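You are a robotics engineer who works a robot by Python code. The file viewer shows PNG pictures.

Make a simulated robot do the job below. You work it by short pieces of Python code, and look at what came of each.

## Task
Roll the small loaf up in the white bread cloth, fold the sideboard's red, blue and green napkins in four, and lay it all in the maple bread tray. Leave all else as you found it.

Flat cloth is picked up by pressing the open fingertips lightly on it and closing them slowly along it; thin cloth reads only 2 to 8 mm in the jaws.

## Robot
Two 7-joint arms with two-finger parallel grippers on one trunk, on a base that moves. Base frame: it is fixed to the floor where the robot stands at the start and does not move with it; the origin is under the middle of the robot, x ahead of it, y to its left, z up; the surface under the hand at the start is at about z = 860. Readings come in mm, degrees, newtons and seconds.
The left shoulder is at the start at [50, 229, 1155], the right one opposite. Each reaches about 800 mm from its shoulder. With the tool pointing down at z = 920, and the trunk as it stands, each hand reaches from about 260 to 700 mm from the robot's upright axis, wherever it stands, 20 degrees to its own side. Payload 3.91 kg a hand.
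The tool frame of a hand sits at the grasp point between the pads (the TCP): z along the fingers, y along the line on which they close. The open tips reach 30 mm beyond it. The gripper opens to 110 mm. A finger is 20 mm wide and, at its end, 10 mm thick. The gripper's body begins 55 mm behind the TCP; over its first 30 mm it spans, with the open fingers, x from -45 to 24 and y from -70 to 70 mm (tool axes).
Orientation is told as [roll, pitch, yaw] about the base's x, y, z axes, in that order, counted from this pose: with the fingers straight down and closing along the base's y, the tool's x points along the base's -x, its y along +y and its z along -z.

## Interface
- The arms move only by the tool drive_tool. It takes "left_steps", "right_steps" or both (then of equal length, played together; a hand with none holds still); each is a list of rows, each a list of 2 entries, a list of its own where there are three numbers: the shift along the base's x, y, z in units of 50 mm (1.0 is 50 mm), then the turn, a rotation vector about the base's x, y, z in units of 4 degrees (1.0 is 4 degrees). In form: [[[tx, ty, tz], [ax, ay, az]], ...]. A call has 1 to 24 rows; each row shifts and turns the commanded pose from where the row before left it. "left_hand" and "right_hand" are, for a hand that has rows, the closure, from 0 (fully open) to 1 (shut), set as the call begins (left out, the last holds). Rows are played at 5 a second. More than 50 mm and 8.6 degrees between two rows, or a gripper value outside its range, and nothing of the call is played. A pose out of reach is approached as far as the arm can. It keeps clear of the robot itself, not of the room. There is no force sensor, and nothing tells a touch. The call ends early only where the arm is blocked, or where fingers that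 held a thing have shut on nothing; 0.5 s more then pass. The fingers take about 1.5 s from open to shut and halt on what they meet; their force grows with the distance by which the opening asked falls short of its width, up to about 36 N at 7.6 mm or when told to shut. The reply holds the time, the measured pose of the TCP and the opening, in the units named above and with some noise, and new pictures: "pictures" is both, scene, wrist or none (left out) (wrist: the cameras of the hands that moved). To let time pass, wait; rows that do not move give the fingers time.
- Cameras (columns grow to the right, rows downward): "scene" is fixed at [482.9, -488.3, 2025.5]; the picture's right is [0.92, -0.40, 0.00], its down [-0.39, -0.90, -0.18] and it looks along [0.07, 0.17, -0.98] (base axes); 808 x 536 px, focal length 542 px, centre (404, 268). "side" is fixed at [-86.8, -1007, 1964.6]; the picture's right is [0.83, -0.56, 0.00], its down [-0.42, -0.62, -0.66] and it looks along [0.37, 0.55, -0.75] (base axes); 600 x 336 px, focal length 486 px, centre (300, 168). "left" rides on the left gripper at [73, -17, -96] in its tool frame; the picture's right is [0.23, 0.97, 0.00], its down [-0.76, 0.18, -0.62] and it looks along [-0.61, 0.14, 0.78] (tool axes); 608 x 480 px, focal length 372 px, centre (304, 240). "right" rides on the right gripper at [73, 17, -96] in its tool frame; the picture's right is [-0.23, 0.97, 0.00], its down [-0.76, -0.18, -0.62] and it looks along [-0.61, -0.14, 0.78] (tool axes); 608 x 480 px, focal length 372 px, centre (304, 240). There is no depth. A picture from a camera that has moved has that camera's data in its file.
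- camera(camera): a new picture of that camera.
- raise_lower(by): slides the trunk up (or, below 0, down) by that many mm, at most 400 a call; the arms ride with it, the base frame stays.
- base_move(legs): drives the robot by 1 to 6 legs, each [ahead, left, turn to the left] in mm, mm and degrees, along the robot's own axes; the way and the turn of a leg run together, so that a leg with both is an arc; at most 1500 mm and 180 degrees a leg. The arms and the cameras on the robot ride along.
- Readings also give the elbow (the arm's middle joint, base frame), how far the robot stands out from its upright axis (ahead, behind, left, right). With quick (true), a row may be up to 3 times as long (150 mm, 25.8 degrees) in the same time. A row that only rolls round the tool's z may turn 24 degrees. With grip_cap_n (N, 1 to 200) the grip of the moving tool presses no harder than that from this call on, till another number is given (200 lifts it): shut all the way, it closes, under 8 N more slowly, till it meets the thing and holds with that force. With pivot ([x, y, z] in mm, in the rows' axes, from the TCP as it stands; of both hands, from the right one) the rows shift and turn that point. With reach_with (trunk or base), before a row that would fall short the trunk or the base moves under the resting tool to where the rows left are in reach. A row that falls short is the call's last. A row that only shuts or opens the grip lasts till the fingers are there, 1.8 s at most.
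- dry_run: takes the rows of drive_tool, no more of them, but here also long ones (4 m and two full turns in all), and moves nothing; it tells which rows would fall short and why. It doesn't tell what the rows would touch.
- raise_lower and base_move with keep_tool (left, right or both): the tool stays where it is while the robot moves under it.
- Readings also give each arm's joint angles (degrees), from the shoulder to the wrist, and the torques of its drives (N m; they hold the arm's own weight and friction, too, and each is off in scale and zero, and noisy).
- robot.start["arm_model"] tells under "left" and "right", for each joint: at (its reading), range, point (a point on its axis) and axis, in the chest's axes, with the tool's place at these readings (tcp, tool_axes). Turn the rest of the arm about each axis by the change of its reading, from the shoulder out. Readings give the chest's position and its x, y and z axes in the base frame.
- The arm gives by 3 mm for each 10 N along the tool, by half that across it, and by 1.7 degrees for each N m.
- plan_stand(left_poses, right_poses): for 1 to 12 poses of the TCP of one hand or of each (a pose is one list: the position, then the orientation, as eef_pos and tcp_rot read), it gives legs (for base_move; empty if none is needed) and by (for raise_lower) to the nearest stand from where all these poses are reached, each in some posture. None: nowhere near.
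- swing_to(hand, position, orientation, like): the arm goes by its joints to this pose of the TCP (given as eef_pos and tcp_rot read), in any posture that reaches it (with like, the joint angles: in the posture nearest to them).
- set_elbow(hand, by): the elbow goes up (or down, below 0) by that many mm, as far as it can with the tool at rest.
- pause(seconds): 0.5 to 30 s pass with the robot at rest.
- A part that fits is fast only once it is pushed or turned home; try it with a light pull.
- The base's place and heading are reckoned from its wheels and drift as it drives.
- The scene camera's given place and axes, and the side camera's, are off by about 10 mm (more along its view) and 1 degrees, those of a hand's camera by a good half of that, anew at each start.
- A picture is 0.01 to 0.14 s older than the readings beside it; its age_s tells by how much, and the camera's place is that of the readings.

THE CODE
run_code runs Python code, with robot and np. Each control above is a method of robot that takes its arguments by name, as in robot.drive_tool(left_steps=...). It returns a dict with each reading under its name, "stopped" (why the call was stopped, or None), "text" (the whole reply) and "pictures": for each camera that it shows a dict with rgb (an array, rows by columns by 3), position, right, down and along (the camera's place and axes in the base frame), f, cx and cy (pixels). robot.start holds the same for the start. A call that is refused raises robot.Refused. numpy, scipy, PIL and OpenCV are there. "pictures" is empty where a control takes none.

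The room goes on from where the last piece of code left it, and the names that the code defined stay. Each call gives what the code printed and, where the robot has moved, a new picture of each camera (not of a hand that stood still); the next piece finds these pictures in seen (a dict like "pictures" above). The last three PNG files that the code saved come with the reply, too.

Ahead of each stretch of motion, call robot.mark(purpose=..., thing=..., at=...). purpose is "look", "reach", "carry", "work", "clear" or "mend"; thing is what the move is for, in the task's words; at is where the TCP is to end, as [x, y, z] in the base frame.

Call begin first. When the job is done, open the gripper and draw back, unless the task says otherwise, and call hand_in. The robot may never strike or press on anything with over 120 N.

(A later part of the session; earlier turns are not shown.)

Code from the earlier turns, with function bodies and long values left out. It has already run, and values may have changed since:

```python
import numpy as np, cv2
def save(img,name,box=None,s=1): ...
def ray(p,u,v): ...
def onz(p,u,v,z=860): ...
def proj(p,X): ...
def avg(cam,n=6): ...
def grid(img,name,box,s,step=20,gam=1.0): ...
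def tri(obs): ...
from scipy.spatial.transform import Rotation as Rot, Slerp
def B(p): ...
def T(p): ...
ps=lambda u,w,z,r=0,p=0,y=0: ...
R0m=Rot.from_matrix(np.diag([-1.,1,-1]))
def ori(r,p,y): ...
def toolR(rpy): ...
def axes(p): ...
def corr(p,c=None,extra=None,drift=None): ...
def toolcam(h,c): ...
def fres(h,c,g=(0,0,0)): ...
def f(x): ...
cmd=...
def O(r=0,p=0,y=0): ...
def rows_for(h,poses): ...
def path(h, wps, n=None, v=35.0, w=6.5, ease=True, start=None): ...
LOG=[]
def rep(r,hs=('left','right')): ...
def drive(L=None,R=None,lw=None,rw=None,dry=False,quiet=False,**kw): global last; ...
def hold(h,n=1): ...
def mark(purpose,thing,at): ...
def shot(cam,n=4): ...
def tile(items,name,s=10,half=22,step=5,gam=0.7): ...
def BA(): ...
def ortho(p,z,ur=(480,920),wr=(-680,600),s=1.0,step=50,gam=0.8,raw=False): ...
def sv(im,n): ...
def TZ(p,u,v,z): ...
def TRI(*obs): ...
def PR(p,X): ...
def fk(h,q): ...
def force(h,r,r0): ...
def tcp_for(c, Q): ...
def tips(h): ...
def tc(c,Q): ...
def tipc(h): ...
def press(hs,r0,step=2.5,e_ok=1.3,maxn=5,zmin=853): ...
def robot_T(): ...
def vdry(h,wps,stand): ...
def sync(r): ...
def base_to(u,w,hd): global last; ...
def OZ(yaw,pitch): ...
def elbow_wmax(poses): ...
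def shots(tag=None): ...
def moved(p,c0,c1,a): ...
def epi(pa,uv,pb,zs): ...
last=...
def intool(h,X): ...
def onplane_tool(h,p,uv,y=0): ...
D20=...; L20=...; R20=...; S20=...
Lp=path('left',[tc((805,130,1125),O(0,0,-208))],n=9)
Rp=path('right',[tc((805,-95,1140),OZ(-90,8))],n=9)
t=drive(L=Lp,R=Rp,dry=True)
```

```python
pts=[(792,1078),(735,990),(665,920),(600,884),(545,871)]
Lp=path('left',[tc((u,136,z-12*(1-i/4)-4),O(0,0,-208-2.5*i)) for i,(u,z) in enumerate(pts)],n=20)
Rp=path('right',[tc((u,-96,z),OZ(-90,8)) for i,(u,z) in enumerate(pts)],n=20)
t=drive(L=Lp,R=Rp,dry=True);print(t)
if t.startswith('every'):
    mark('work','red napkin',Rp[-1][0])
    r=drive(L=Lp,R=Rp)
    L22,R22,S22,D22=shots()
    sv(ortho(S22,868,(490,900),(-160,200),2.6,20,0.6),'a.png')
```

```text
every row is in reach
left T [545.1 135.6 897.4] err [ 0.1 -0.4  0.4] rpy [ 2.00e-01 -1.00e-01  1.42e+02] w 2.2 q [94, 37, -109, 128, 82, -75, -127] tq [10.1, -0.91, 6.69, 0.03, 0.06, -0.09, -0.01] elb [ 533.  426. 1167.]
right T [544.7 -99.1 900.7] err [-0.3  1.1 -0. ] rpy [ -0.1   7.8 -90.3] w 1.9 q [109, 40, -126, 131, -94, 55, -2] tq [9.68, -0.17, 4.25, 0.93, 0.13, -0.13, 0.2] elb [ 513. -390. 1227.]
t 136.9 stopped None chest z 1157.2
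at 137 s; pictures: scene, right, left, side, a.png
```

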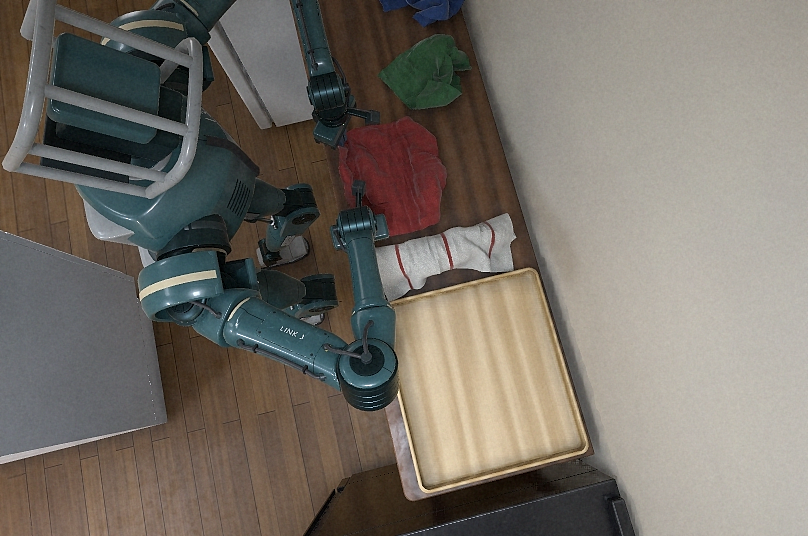

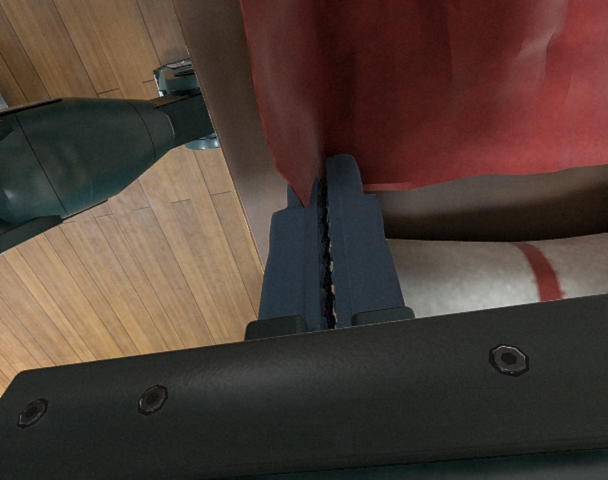

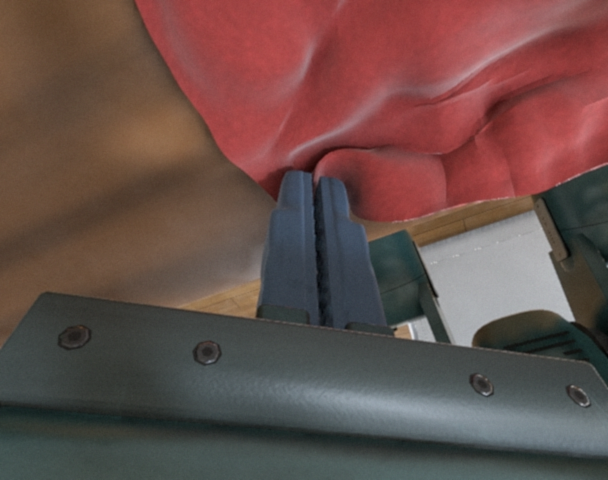

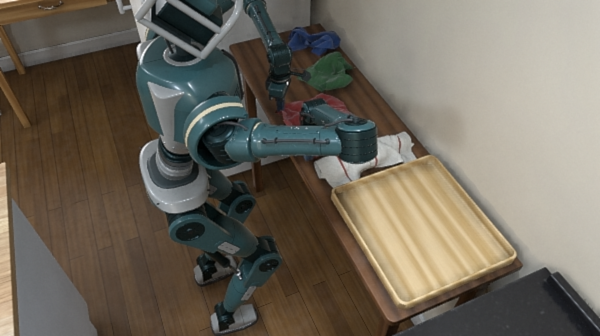

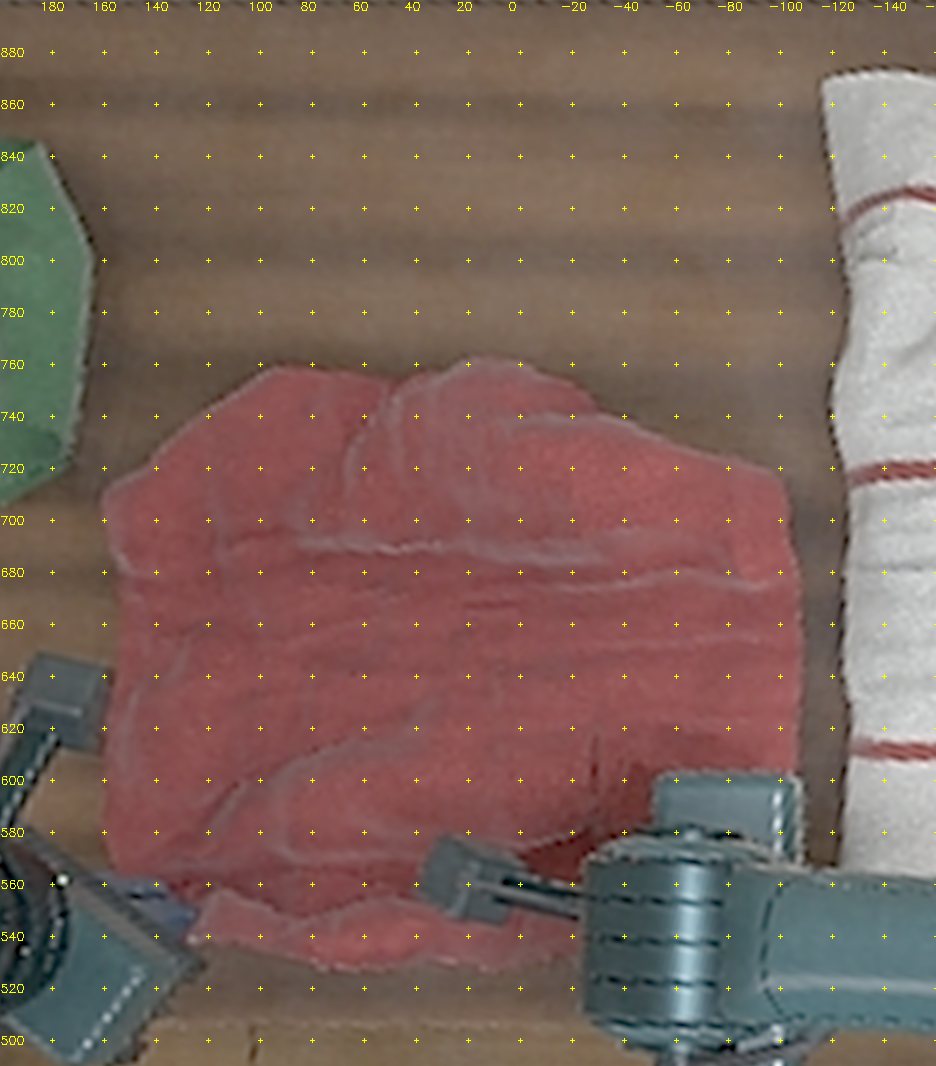

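```python
mark('mend','red napkin',[545,140,940])
Lp=hold('left',2)+path('left',[tc((545,138,895),O(0,0,-210)),tc((548,150,925),O(0,0,-150))],n=10)
r=drive(L=Lp,lw=45)
L23,R23,S23,D23=shots()
sv(np.hstack([ortho(p,866,(490,660),(40,210),4,10,0.6) for p in (S23,L23)]),'a.png')
```

```text
left T [547.9 149.9 955.3] err [-0.1 -0.1  0.3] rpy [ 1.000e-01  1.000e-01 -1.498e+02] w 45.4 q [100, 42, -103, 130, 91, -81, -62] tq [9.66, -1.17, 6.35, -0.62, -0.03, 0.0, 0.05] elb [ 517.  446. 1194.]
t 140.3 stopped None chest z 1157.3
at 140 s; pictures: scene, left, side, a.png
```

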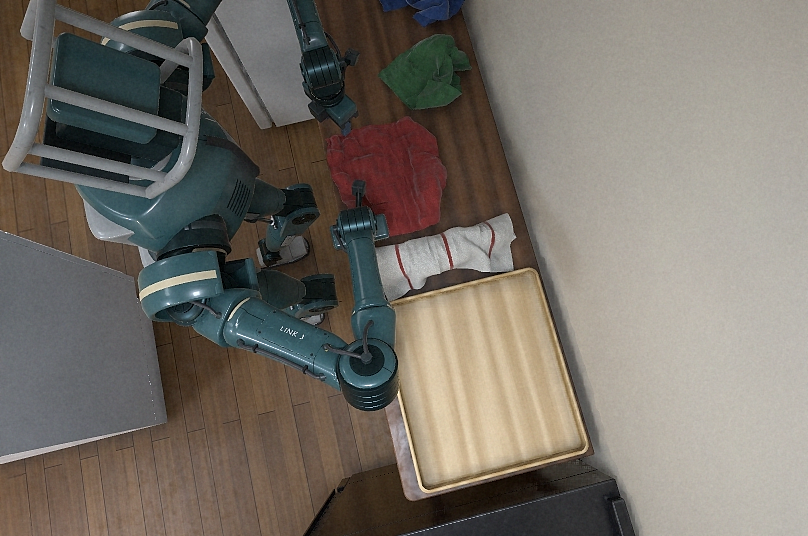

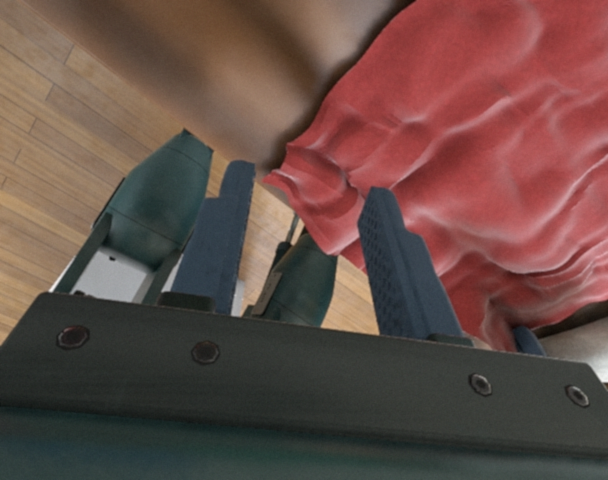

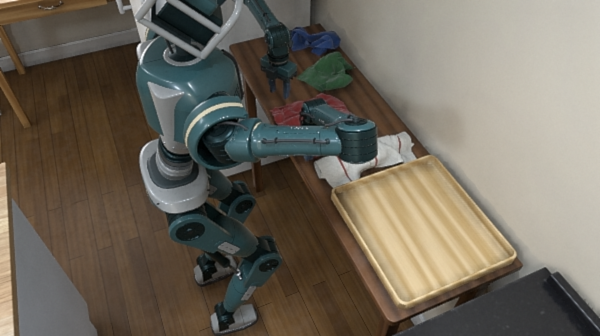

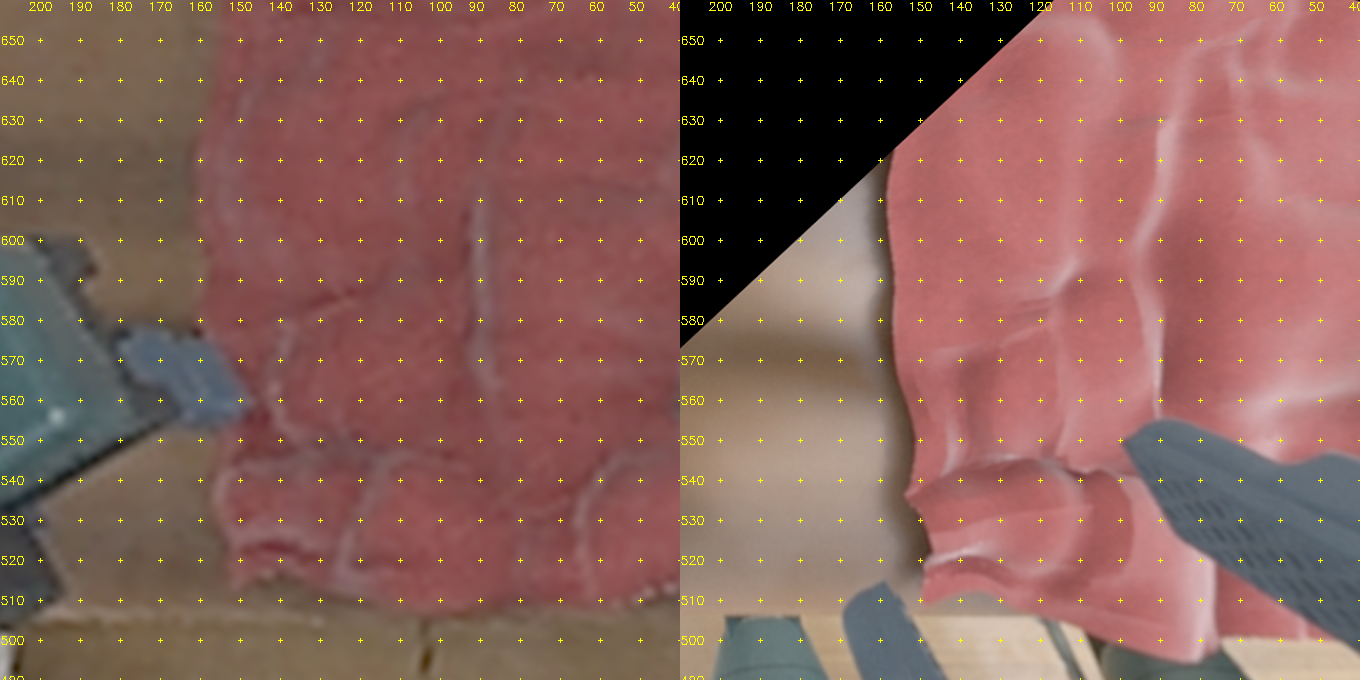

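```python
Q=O(0,0,-90)
mark('mend','red napkin',[539,147,890])
r=drive(L=path('left',[tc((540,147,890),O(0,0,-93)),tc((539,147,864),Q)],n=10),lw=42)
r=press(['left'],r,step=2.5,maxn=4,e_ok=1.0)
def pinch(hs,shift={},n=10):
    a={('L' if h=='left' else 'R'):path(h,[(cmd[h][0]+np.array(shift.get(h,[0,0,0])),None)],n=n,ease=False) for h in hs}
    w={('lw' if h=='left' else 'rw'):0 for h in hs}
    r=drive(**a,**w,grip_cap_n=12,quiet=True)
    if max(r[h+'_gripper_width'] for h in hs)>4:
        r=drive(**{k:hold('left' if k=='L' else 'right') for k in a},**w,grip_cap_n=20,quiet=True)
    rep(r,hs); return r
r=pinch(['left'],{'left':[8,0,0]})
```

```text
left T [538.9 147.  894.5] err [-0.1  0.   0.5] rpy [ -0.   -0.1 -90.1] w 42.5 q [93, 40, -109, 130, 81, -76, 1] tq [9.91, -1.17, 6.79, -0.09, 0.15, -0.03, -0.02] elb [ 525.  438. 1161.]
t 142.9 stopped None chest z 1154.9
left tip z 861.5 F [0.  0.9 2.1] err [-0.  -0.1  0.6]
left tip z 859.0 F [0.1 0.5 2.3] err [ 0.1 -0.1  0.5]
left tip z 856.5 F [0.1 1.5 6.6] err [ 0.  -0.3  2.7]
left T [547.  146.9 889.3] err [-0.  -0.1  2.8] rpy [ -0.2  -0.3 -90.2] w 2.4 q [92, 40, -108, 128, 81, -75, -1] tq [9.17, -0.59, 5.56, -0.79, -0.14, -0.05, -0.01] elb [ 525.  438. 1157.]
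t 149.5 stopped None chest z 1154.9
at 150 s; pictures: scene, left, side
```

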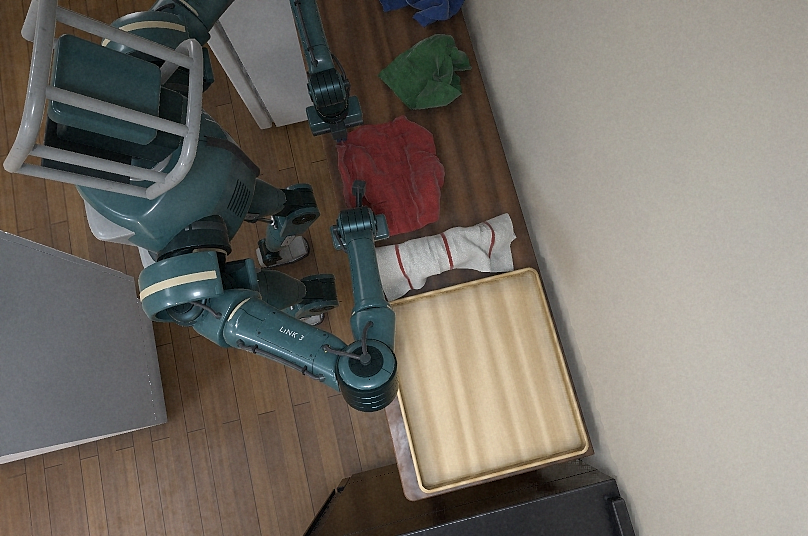

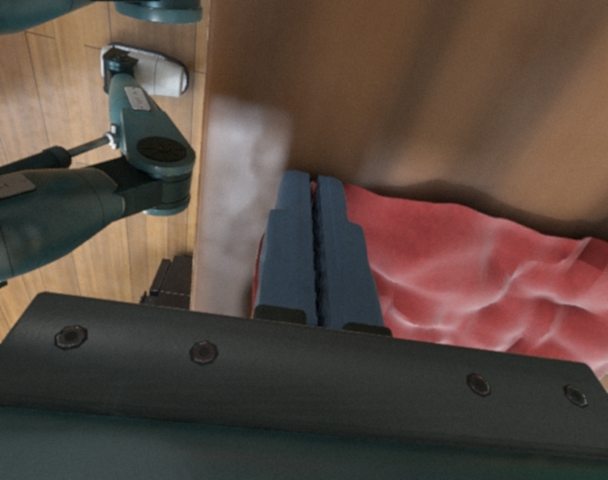

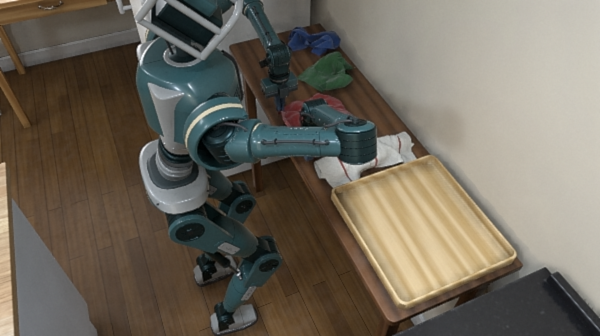

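```python
pts=[(565,980),(560,1110),(530,1160),(490,1160)]
Lp=path('left',[tc((u,151,z-24),O(0,0,-90)) for i,(u,z) in enumerate(pts)],n=15)
Rp=path('right',[tc((u,-97,z),OZ(-90,6)) for i,(u,z) in enumerate(pts)],n=15)
t=drive(L=Lp,R=Rp,dry=True);print(t)
if t.startswith('every'):
    mark('mend','red napkin',Rp[-1][0])
    r=drive(L=Lp,R=Rp,grip_cap_n=20)
    L24,R24,S24,D24=shots()
    grid(S24['rgb'],'a.png',(280,60,400,230),6,10,0.6)
    grid(D24['rgb'],'b.png',(240,30,350,170),7,10,0.6)
```

```text
every row is in reach
left T [ 490.1  151.2 1166.7] err [0.1 0.2 0.7] rpy [ -0.1   0.  -89.9] w 2.2 q [125, 42, -81, 126, 130, -99, 0] tq [7.38, -2.11, 5.38, -4.37, 0.11, -0.15, -0.05] elb [ 473.  446. 1298.]
right T [ 490.   -99.5 1189.8] err [ 0.   0.6 -0. ] rpy [  0.    6.1 -89.9] w 1.9 q [143, 45, -98, 124, -41, 88, -12] tq [5.75, -2.41, 3.37, -3.79, 0.17, -0.01, 0.18] elb [ 416. -409. 1341.]
t 153.0 stopped None chest z 1155.8
at 154 s; pictures: scene, right, left, side, a.png, b.png
```

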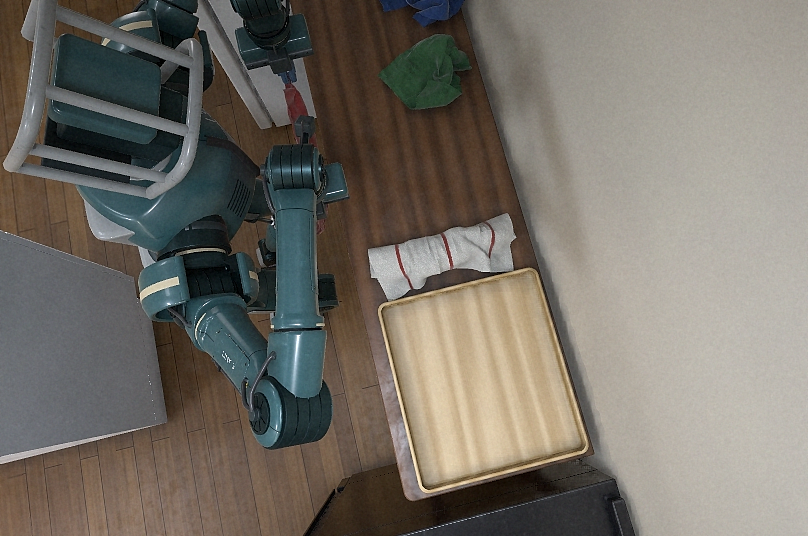

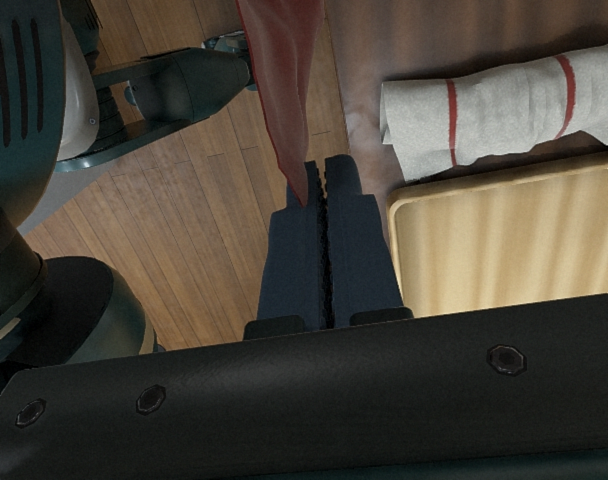

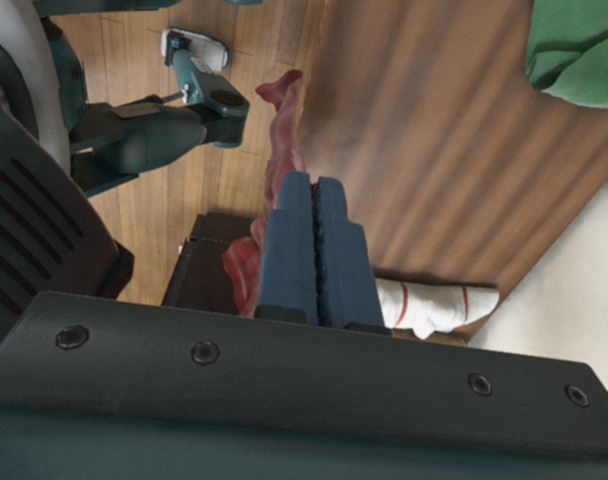

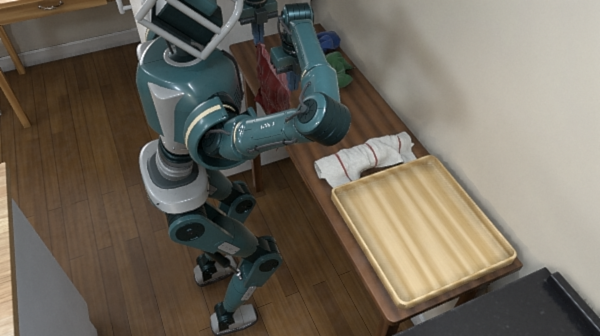

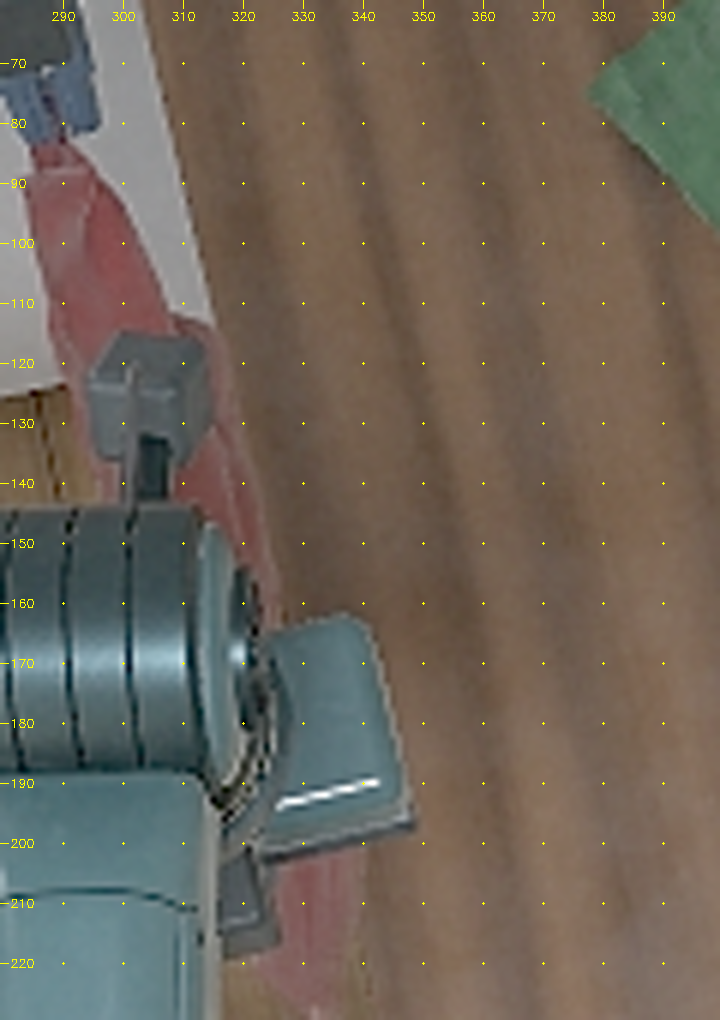

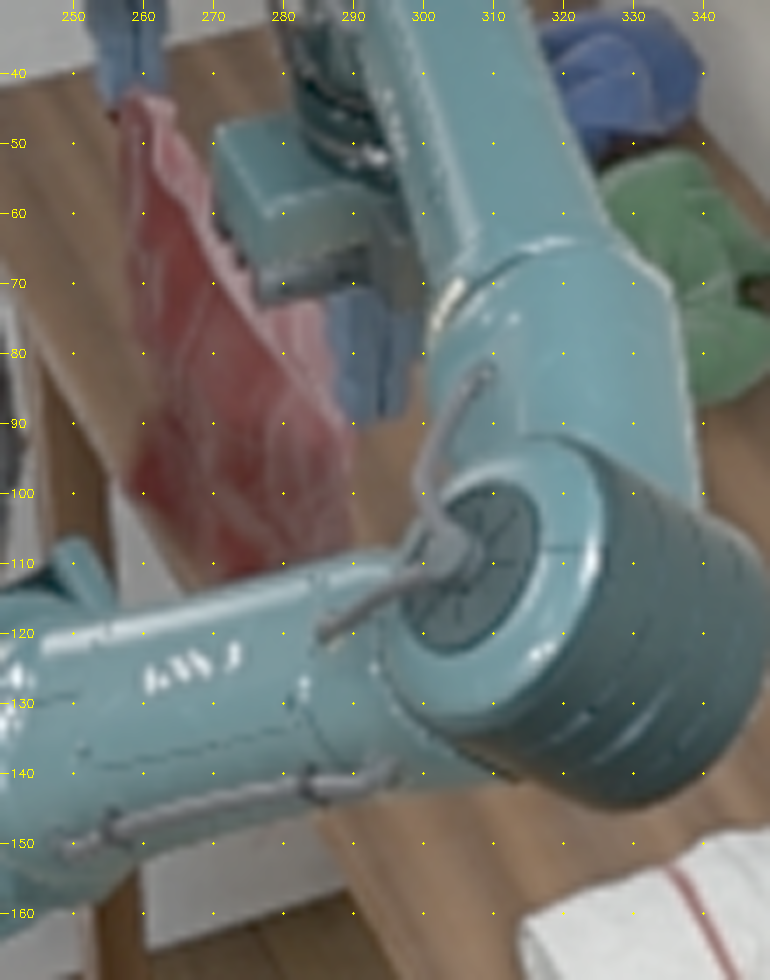

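```python
pts=[(486,1110),(495,1065),(560,1045),(660,1010),(740,975)]
Lp=path('left',[tc((u,151,z-24),O(0,0,-90)) for i,(u,z) in enumerate(pts)],n=18)
Rp=path('right',[tc((u,-97,z),OZ(-90,6)) for i,(u,z) in enumerate(pts)],n=18)
t=drive(L=Lp,R=Rp,dry=True);print(t)
if t.startswith('every'):
    mark('work','red napkin',Rp[-1][0])
    r=drive(L=Lp,R=Rp)
    L25,R25,S25,D25=shots()
    sv(np.hstack([ortho(p,864,(490,800),(-160,200),2.2,20,0.6) for p in (S25,L25)]),'a.png')
```

```text
every row is in reach
left T [740.3 151.3 981.2] err [0.3 0.3 0.2] rpy [  0.   -0.2 -90.1] w 2.2 q [99, 29, -101, 85, 99, -84, -35] tq [14.38, -0.7, 7.52, -1.18, -0.03, -0.01, 0.03] elb [ 552.  386. 1198.]
right T [ 740.5  -99.2 1004.2] err [ 0.5  0.9 -0.6] rpy [  0.1   6.2 -89.9] w 1.9 q [110, 29, -114, 85, -67, 74, -40] tq [13.89, 0.35, 5.26, -1.27, 0.04, -0.16, 0.25] elb [ 540. -337. 1246.]
t 159.8 stopped None chest z 1155.7
at 160 s; pictures: scene, right, left, side, a.png
```

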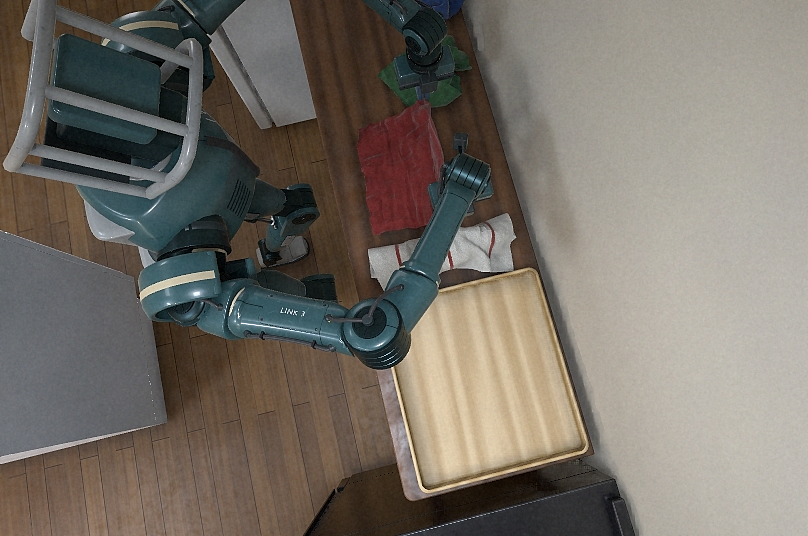

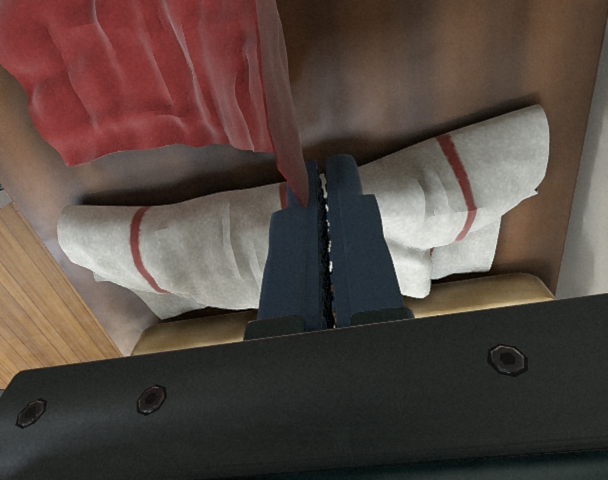

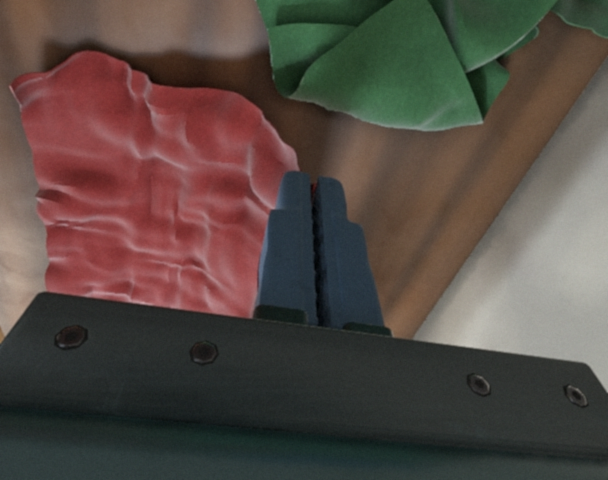

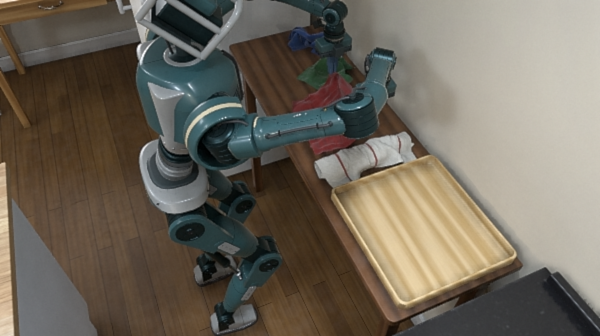

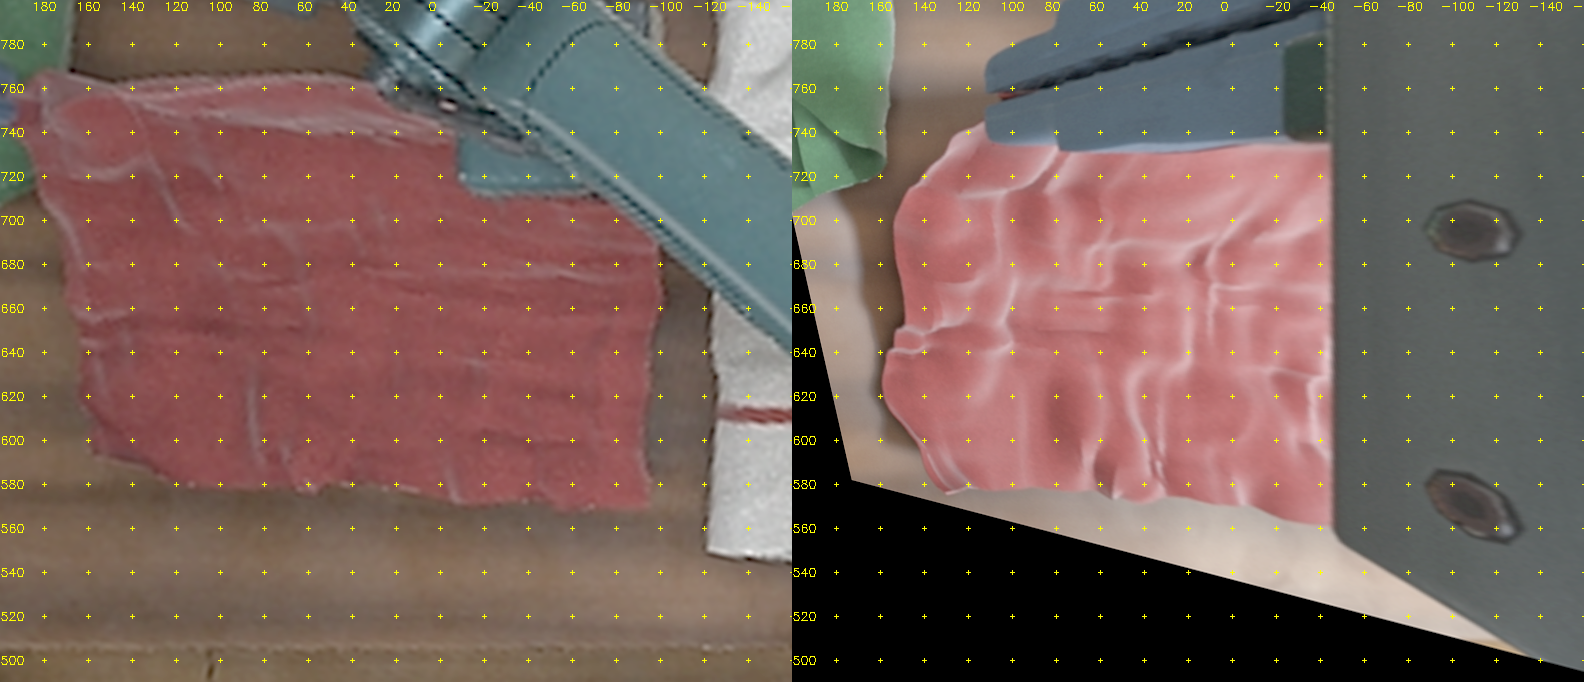

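```python
def TY(t,Q): return Rot.from_euler('y',t,degrees=True)*Q
pr_=[(702,972,0),(657,955,-8),(622,921,-16),(601,891,-22),(594,876,-24)]
pl_=[(713,949,0),(677,935,-8),(650,909,-16),(636,886,-22),(631,874,-24)]
Lp=path('left',[tc((u,152,z),TY(t,O(0,0,-90))) for u,z,t in pl_],n=14)
Rp=path('right',[tc((u,-93,z),TY(t,OZ(-90,6))) for u,z,t in pr_],n=14)
t=drive(L=Lp,R=Rp,dry=True);print(t)
if t.startswith('every'):
    mark('work','red napkin',Rp[-1][0])
    r=drive(L=Lp,R=Rp)
    L26,R26,S26,D26=shots()
    sv(np.hstack([ortho(p,870,(490,800),(-160,200),2.2,20,0.6) for p in (S26,L26)]),'a.png')
```

```text
every row is in reach
left T [619.3 152.6 901.7] err [0.5 0.6 0.3] rpy [ 24.   -0.2 -90. ] w 2.2 q [94, 40, -112, 129, 55, -74, 8] tq [10.91, -0.84, 6.33, 0.11, -0.42, -0.22, 0.05] elb [ 524.  439. 1168.]
right T [582.3 -95.4 903.5] err [0.5 0.7 0.2] rpy [ 24.    5.3 -87.6] w 1.9 q [106, 38, -126, 137, -128, 63, 19] tq [8.7, -0.61, 3.98, 1.37, -0.26, 0.1, 0.18] elb [ 523. -381. 1216.]
t 163.9 stopped None chest z 1157.1
at 164 s; pictures: scene, right, left, side, a.png
```

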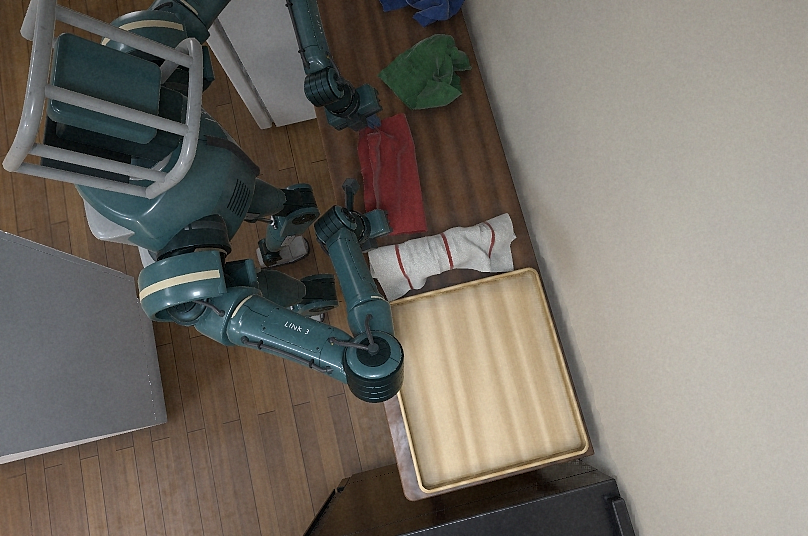

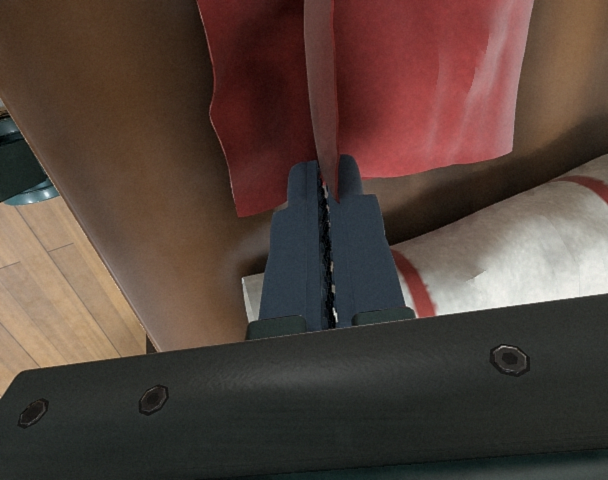

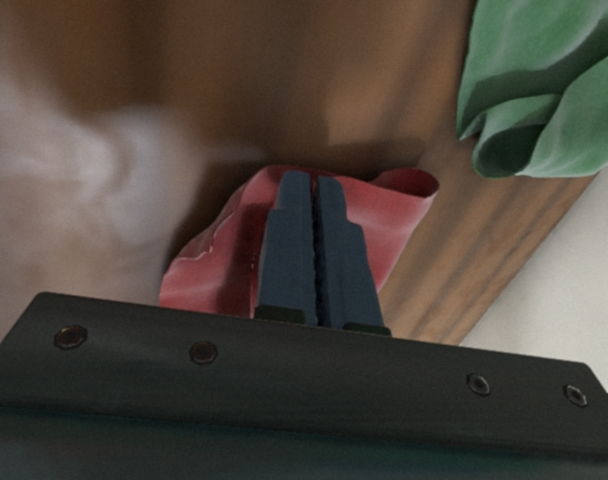

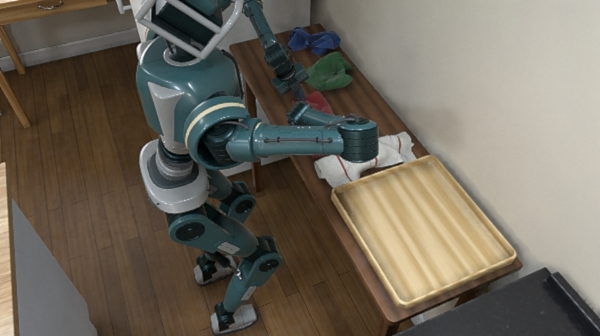

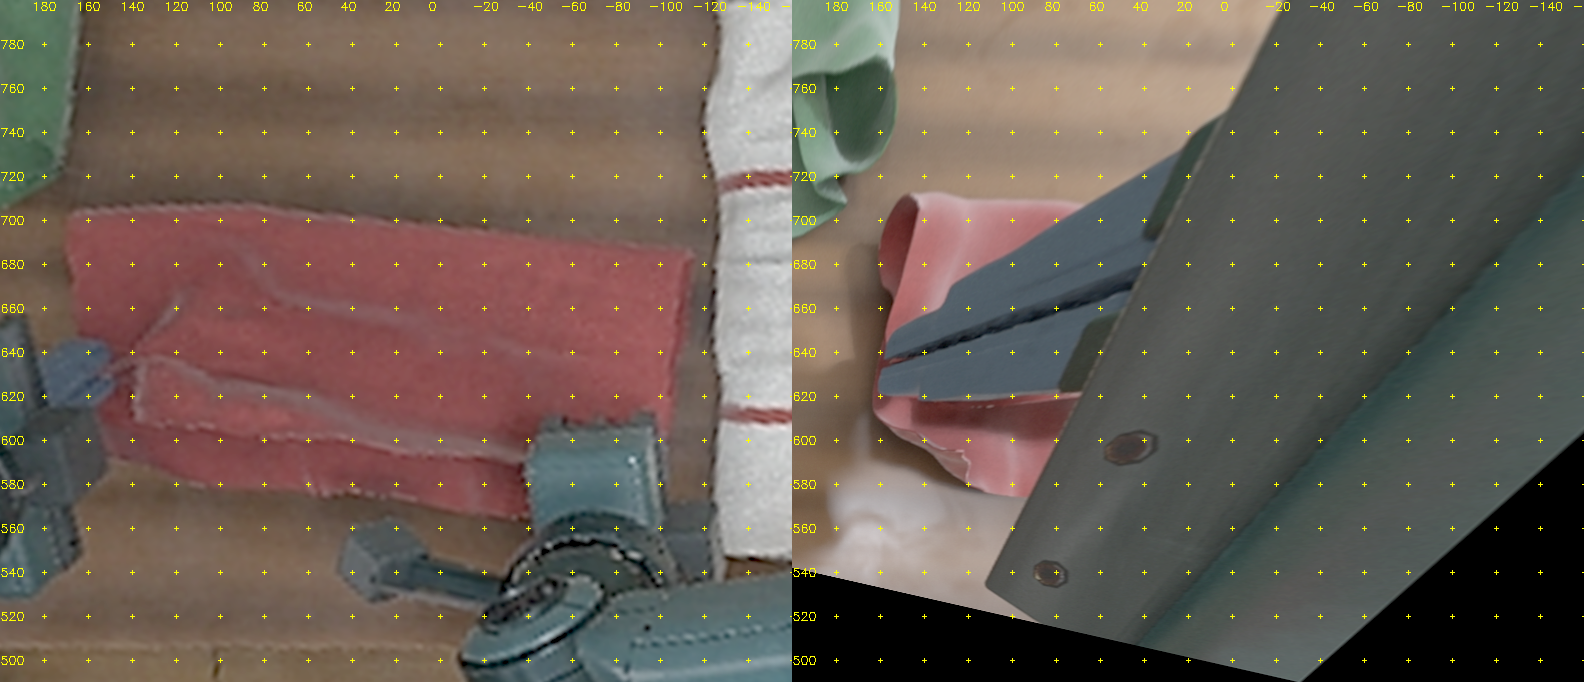

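```python
print(TZ(R26,238,216,866),TZ(R26,213,90,866),TZ(R26,512,152,875),tipc('right'))
sv(ortho(R26,866,(520,720),(-140,0),4,10,0.6),'a.png')
```

```text
[560.17668518 -97.13752889 866.        ] [566.3301014  -52.88861184 866.        ] [ 683.2386876 -111.4824095  875.       ] [594. -93. 876.]
at 164 s; pictures: a.png
```

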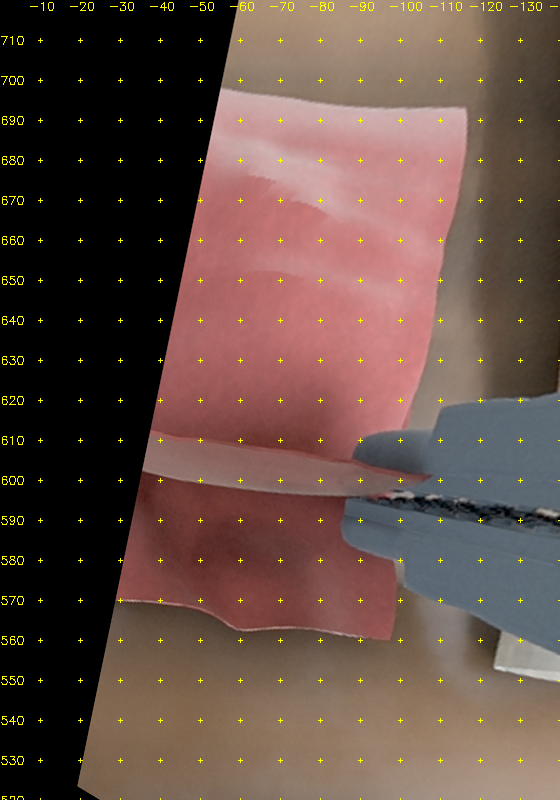

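```python
cl=tipc('left');cr=tipc('right');QL=cmd['left'][1];QR=cmd['right'][1]
mark('work','red napkin',cmd['right'][0]+[-9,0,-2])
drive(L=path('left',[tc(cl+[-5,0,0],QL)],n=2),R=path('right',[tc(cr+[-9,0,-2],QR)],n=2),quiet=True)
cl=tipc('left');cr=tipc('right')
Lp=hold('left',2)+path('left',[tc(cl+[-14,2,14],QL),tc(cl+[-24,15,50],TY(-15,O(0,0,-85))),tc((625,190,940),O(0,0,-60))],n=9)
Rp=hold('right',2)+path('right',[tc(cr+[-14,0,16],QR),tc(cr+[-20,-15,55],TY(-12,OZ(-85,5))),tc((570,-200,990),O(0,0,-50))],n=9)
t=drive(L=Lp,R=Rp,dry=True);print(t)
if t.startswith('every'):
    mark('clear','red napkin',Rp[-1][0])
    r=drive(L=Lp,R=Rp,lw=30,rw=30)
    L27,R27,S27,D27=shots()
    sv(np.hstack([ortho(p,868,(520,760),(-140,200),2.4,20,0.6) for p in (S27,L27)]),'a.png')
```

```text
every row is in reach
left T [625.9 190.8 970.7] err [0.9 0.8 0.7] rpy [  0.1  -0.1 -60. ] w 30.2 q [101, 46, -103, 116, 95, -83, 9] tq [10.93, -1.97, 7.2, -1.01, 0.0, -0.04, 0.07] elb [ 501.  462. 1197.]
right T [ 570.1 -199.4 1020.3] err [0.1 0.6 0.3] rpy [ -0.   -0.1 -49.9] w 29.8 q [127, 58, -121, 129, -74, 80, -66] tq [7.8, -2.59, 4.23, -0.64, 0.0, 0.1, 0.24] elb [ 423. -457. 1258.]
t 167.7 stopped None chest z 1156.8
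at 168 s; pictures: scene, right, left, side, a.png
```

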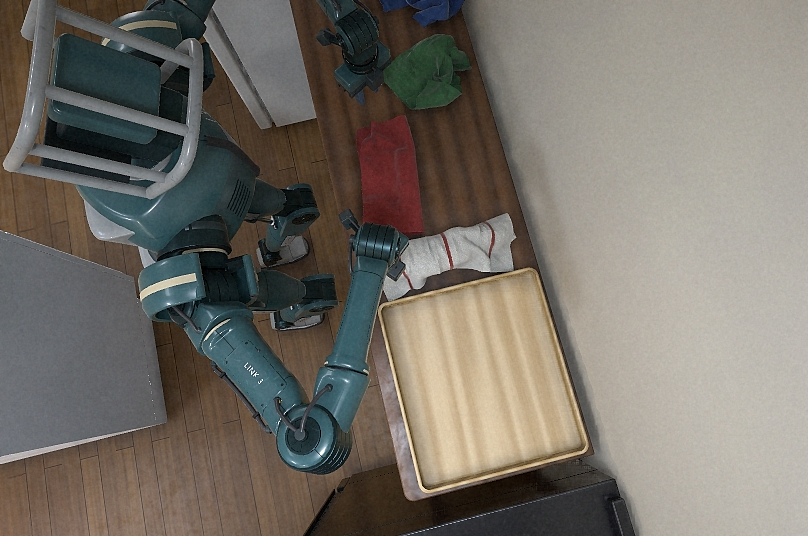

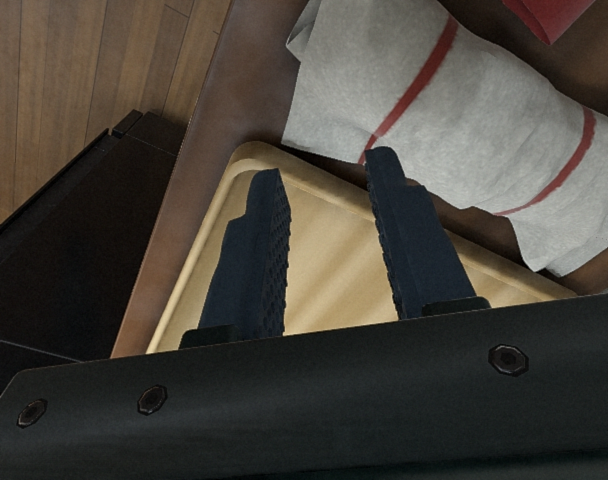

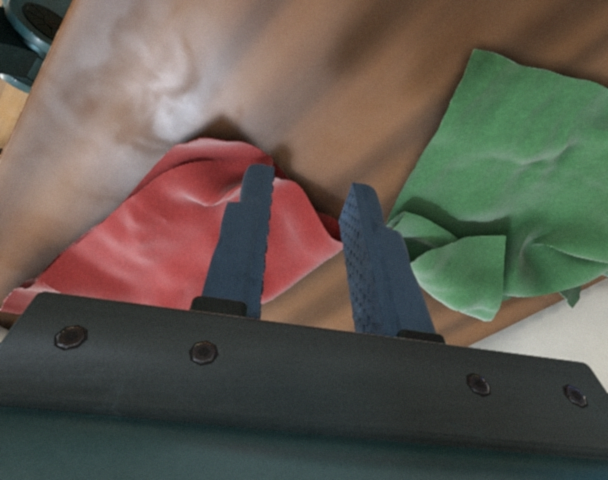

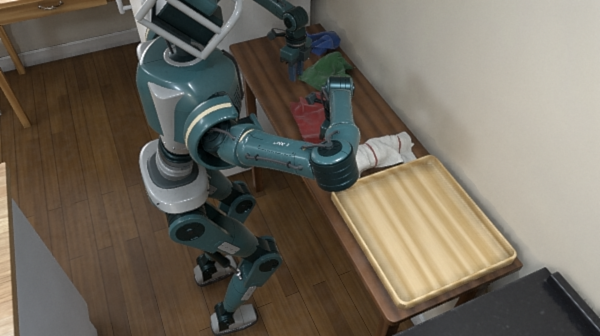

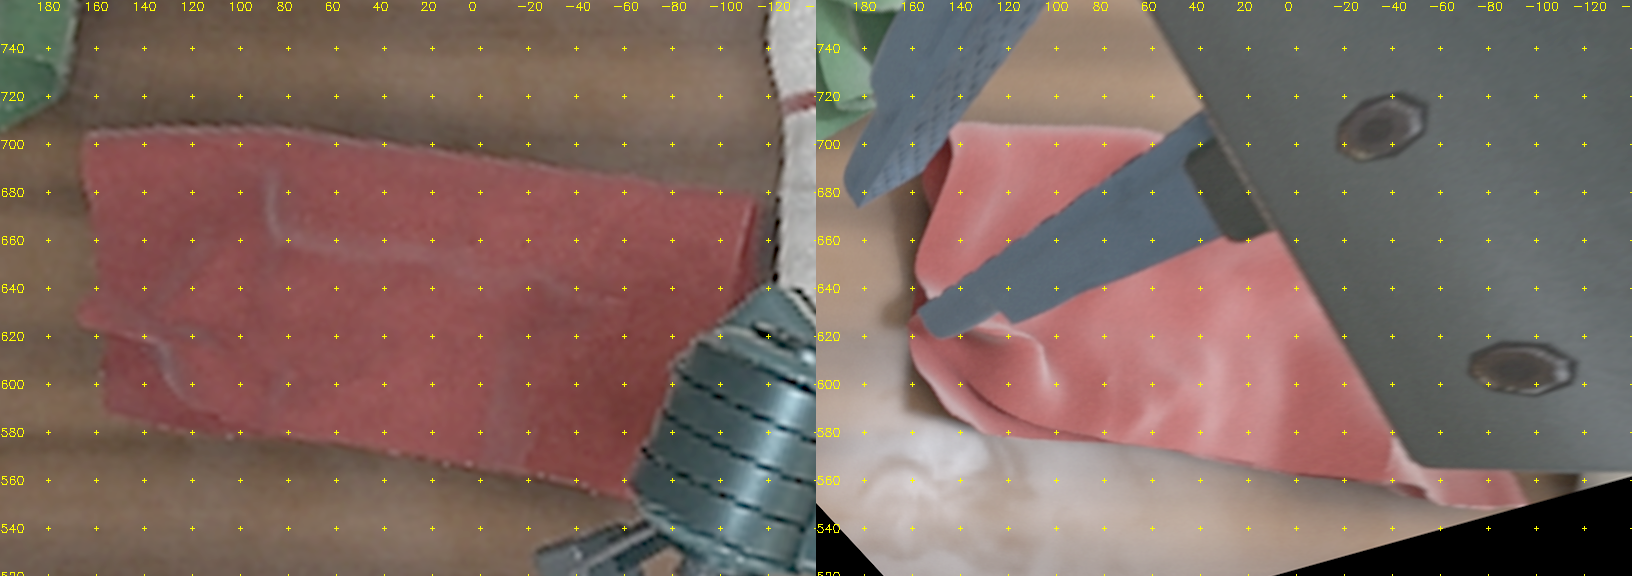

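```python
grid(L27['rgb'],'a.png',(110,120,360,310),5,20,0.6)
S27=shot('scene',12); grid(S27['rgb'],'b.png',(345,105,430,175),12,10,0.6)
grid(D27['rgb'],'c.png',(280,85,335,150),12,10,0.6)
```

```text
at 168 s; pictures: a.png, b.png, c.png
```

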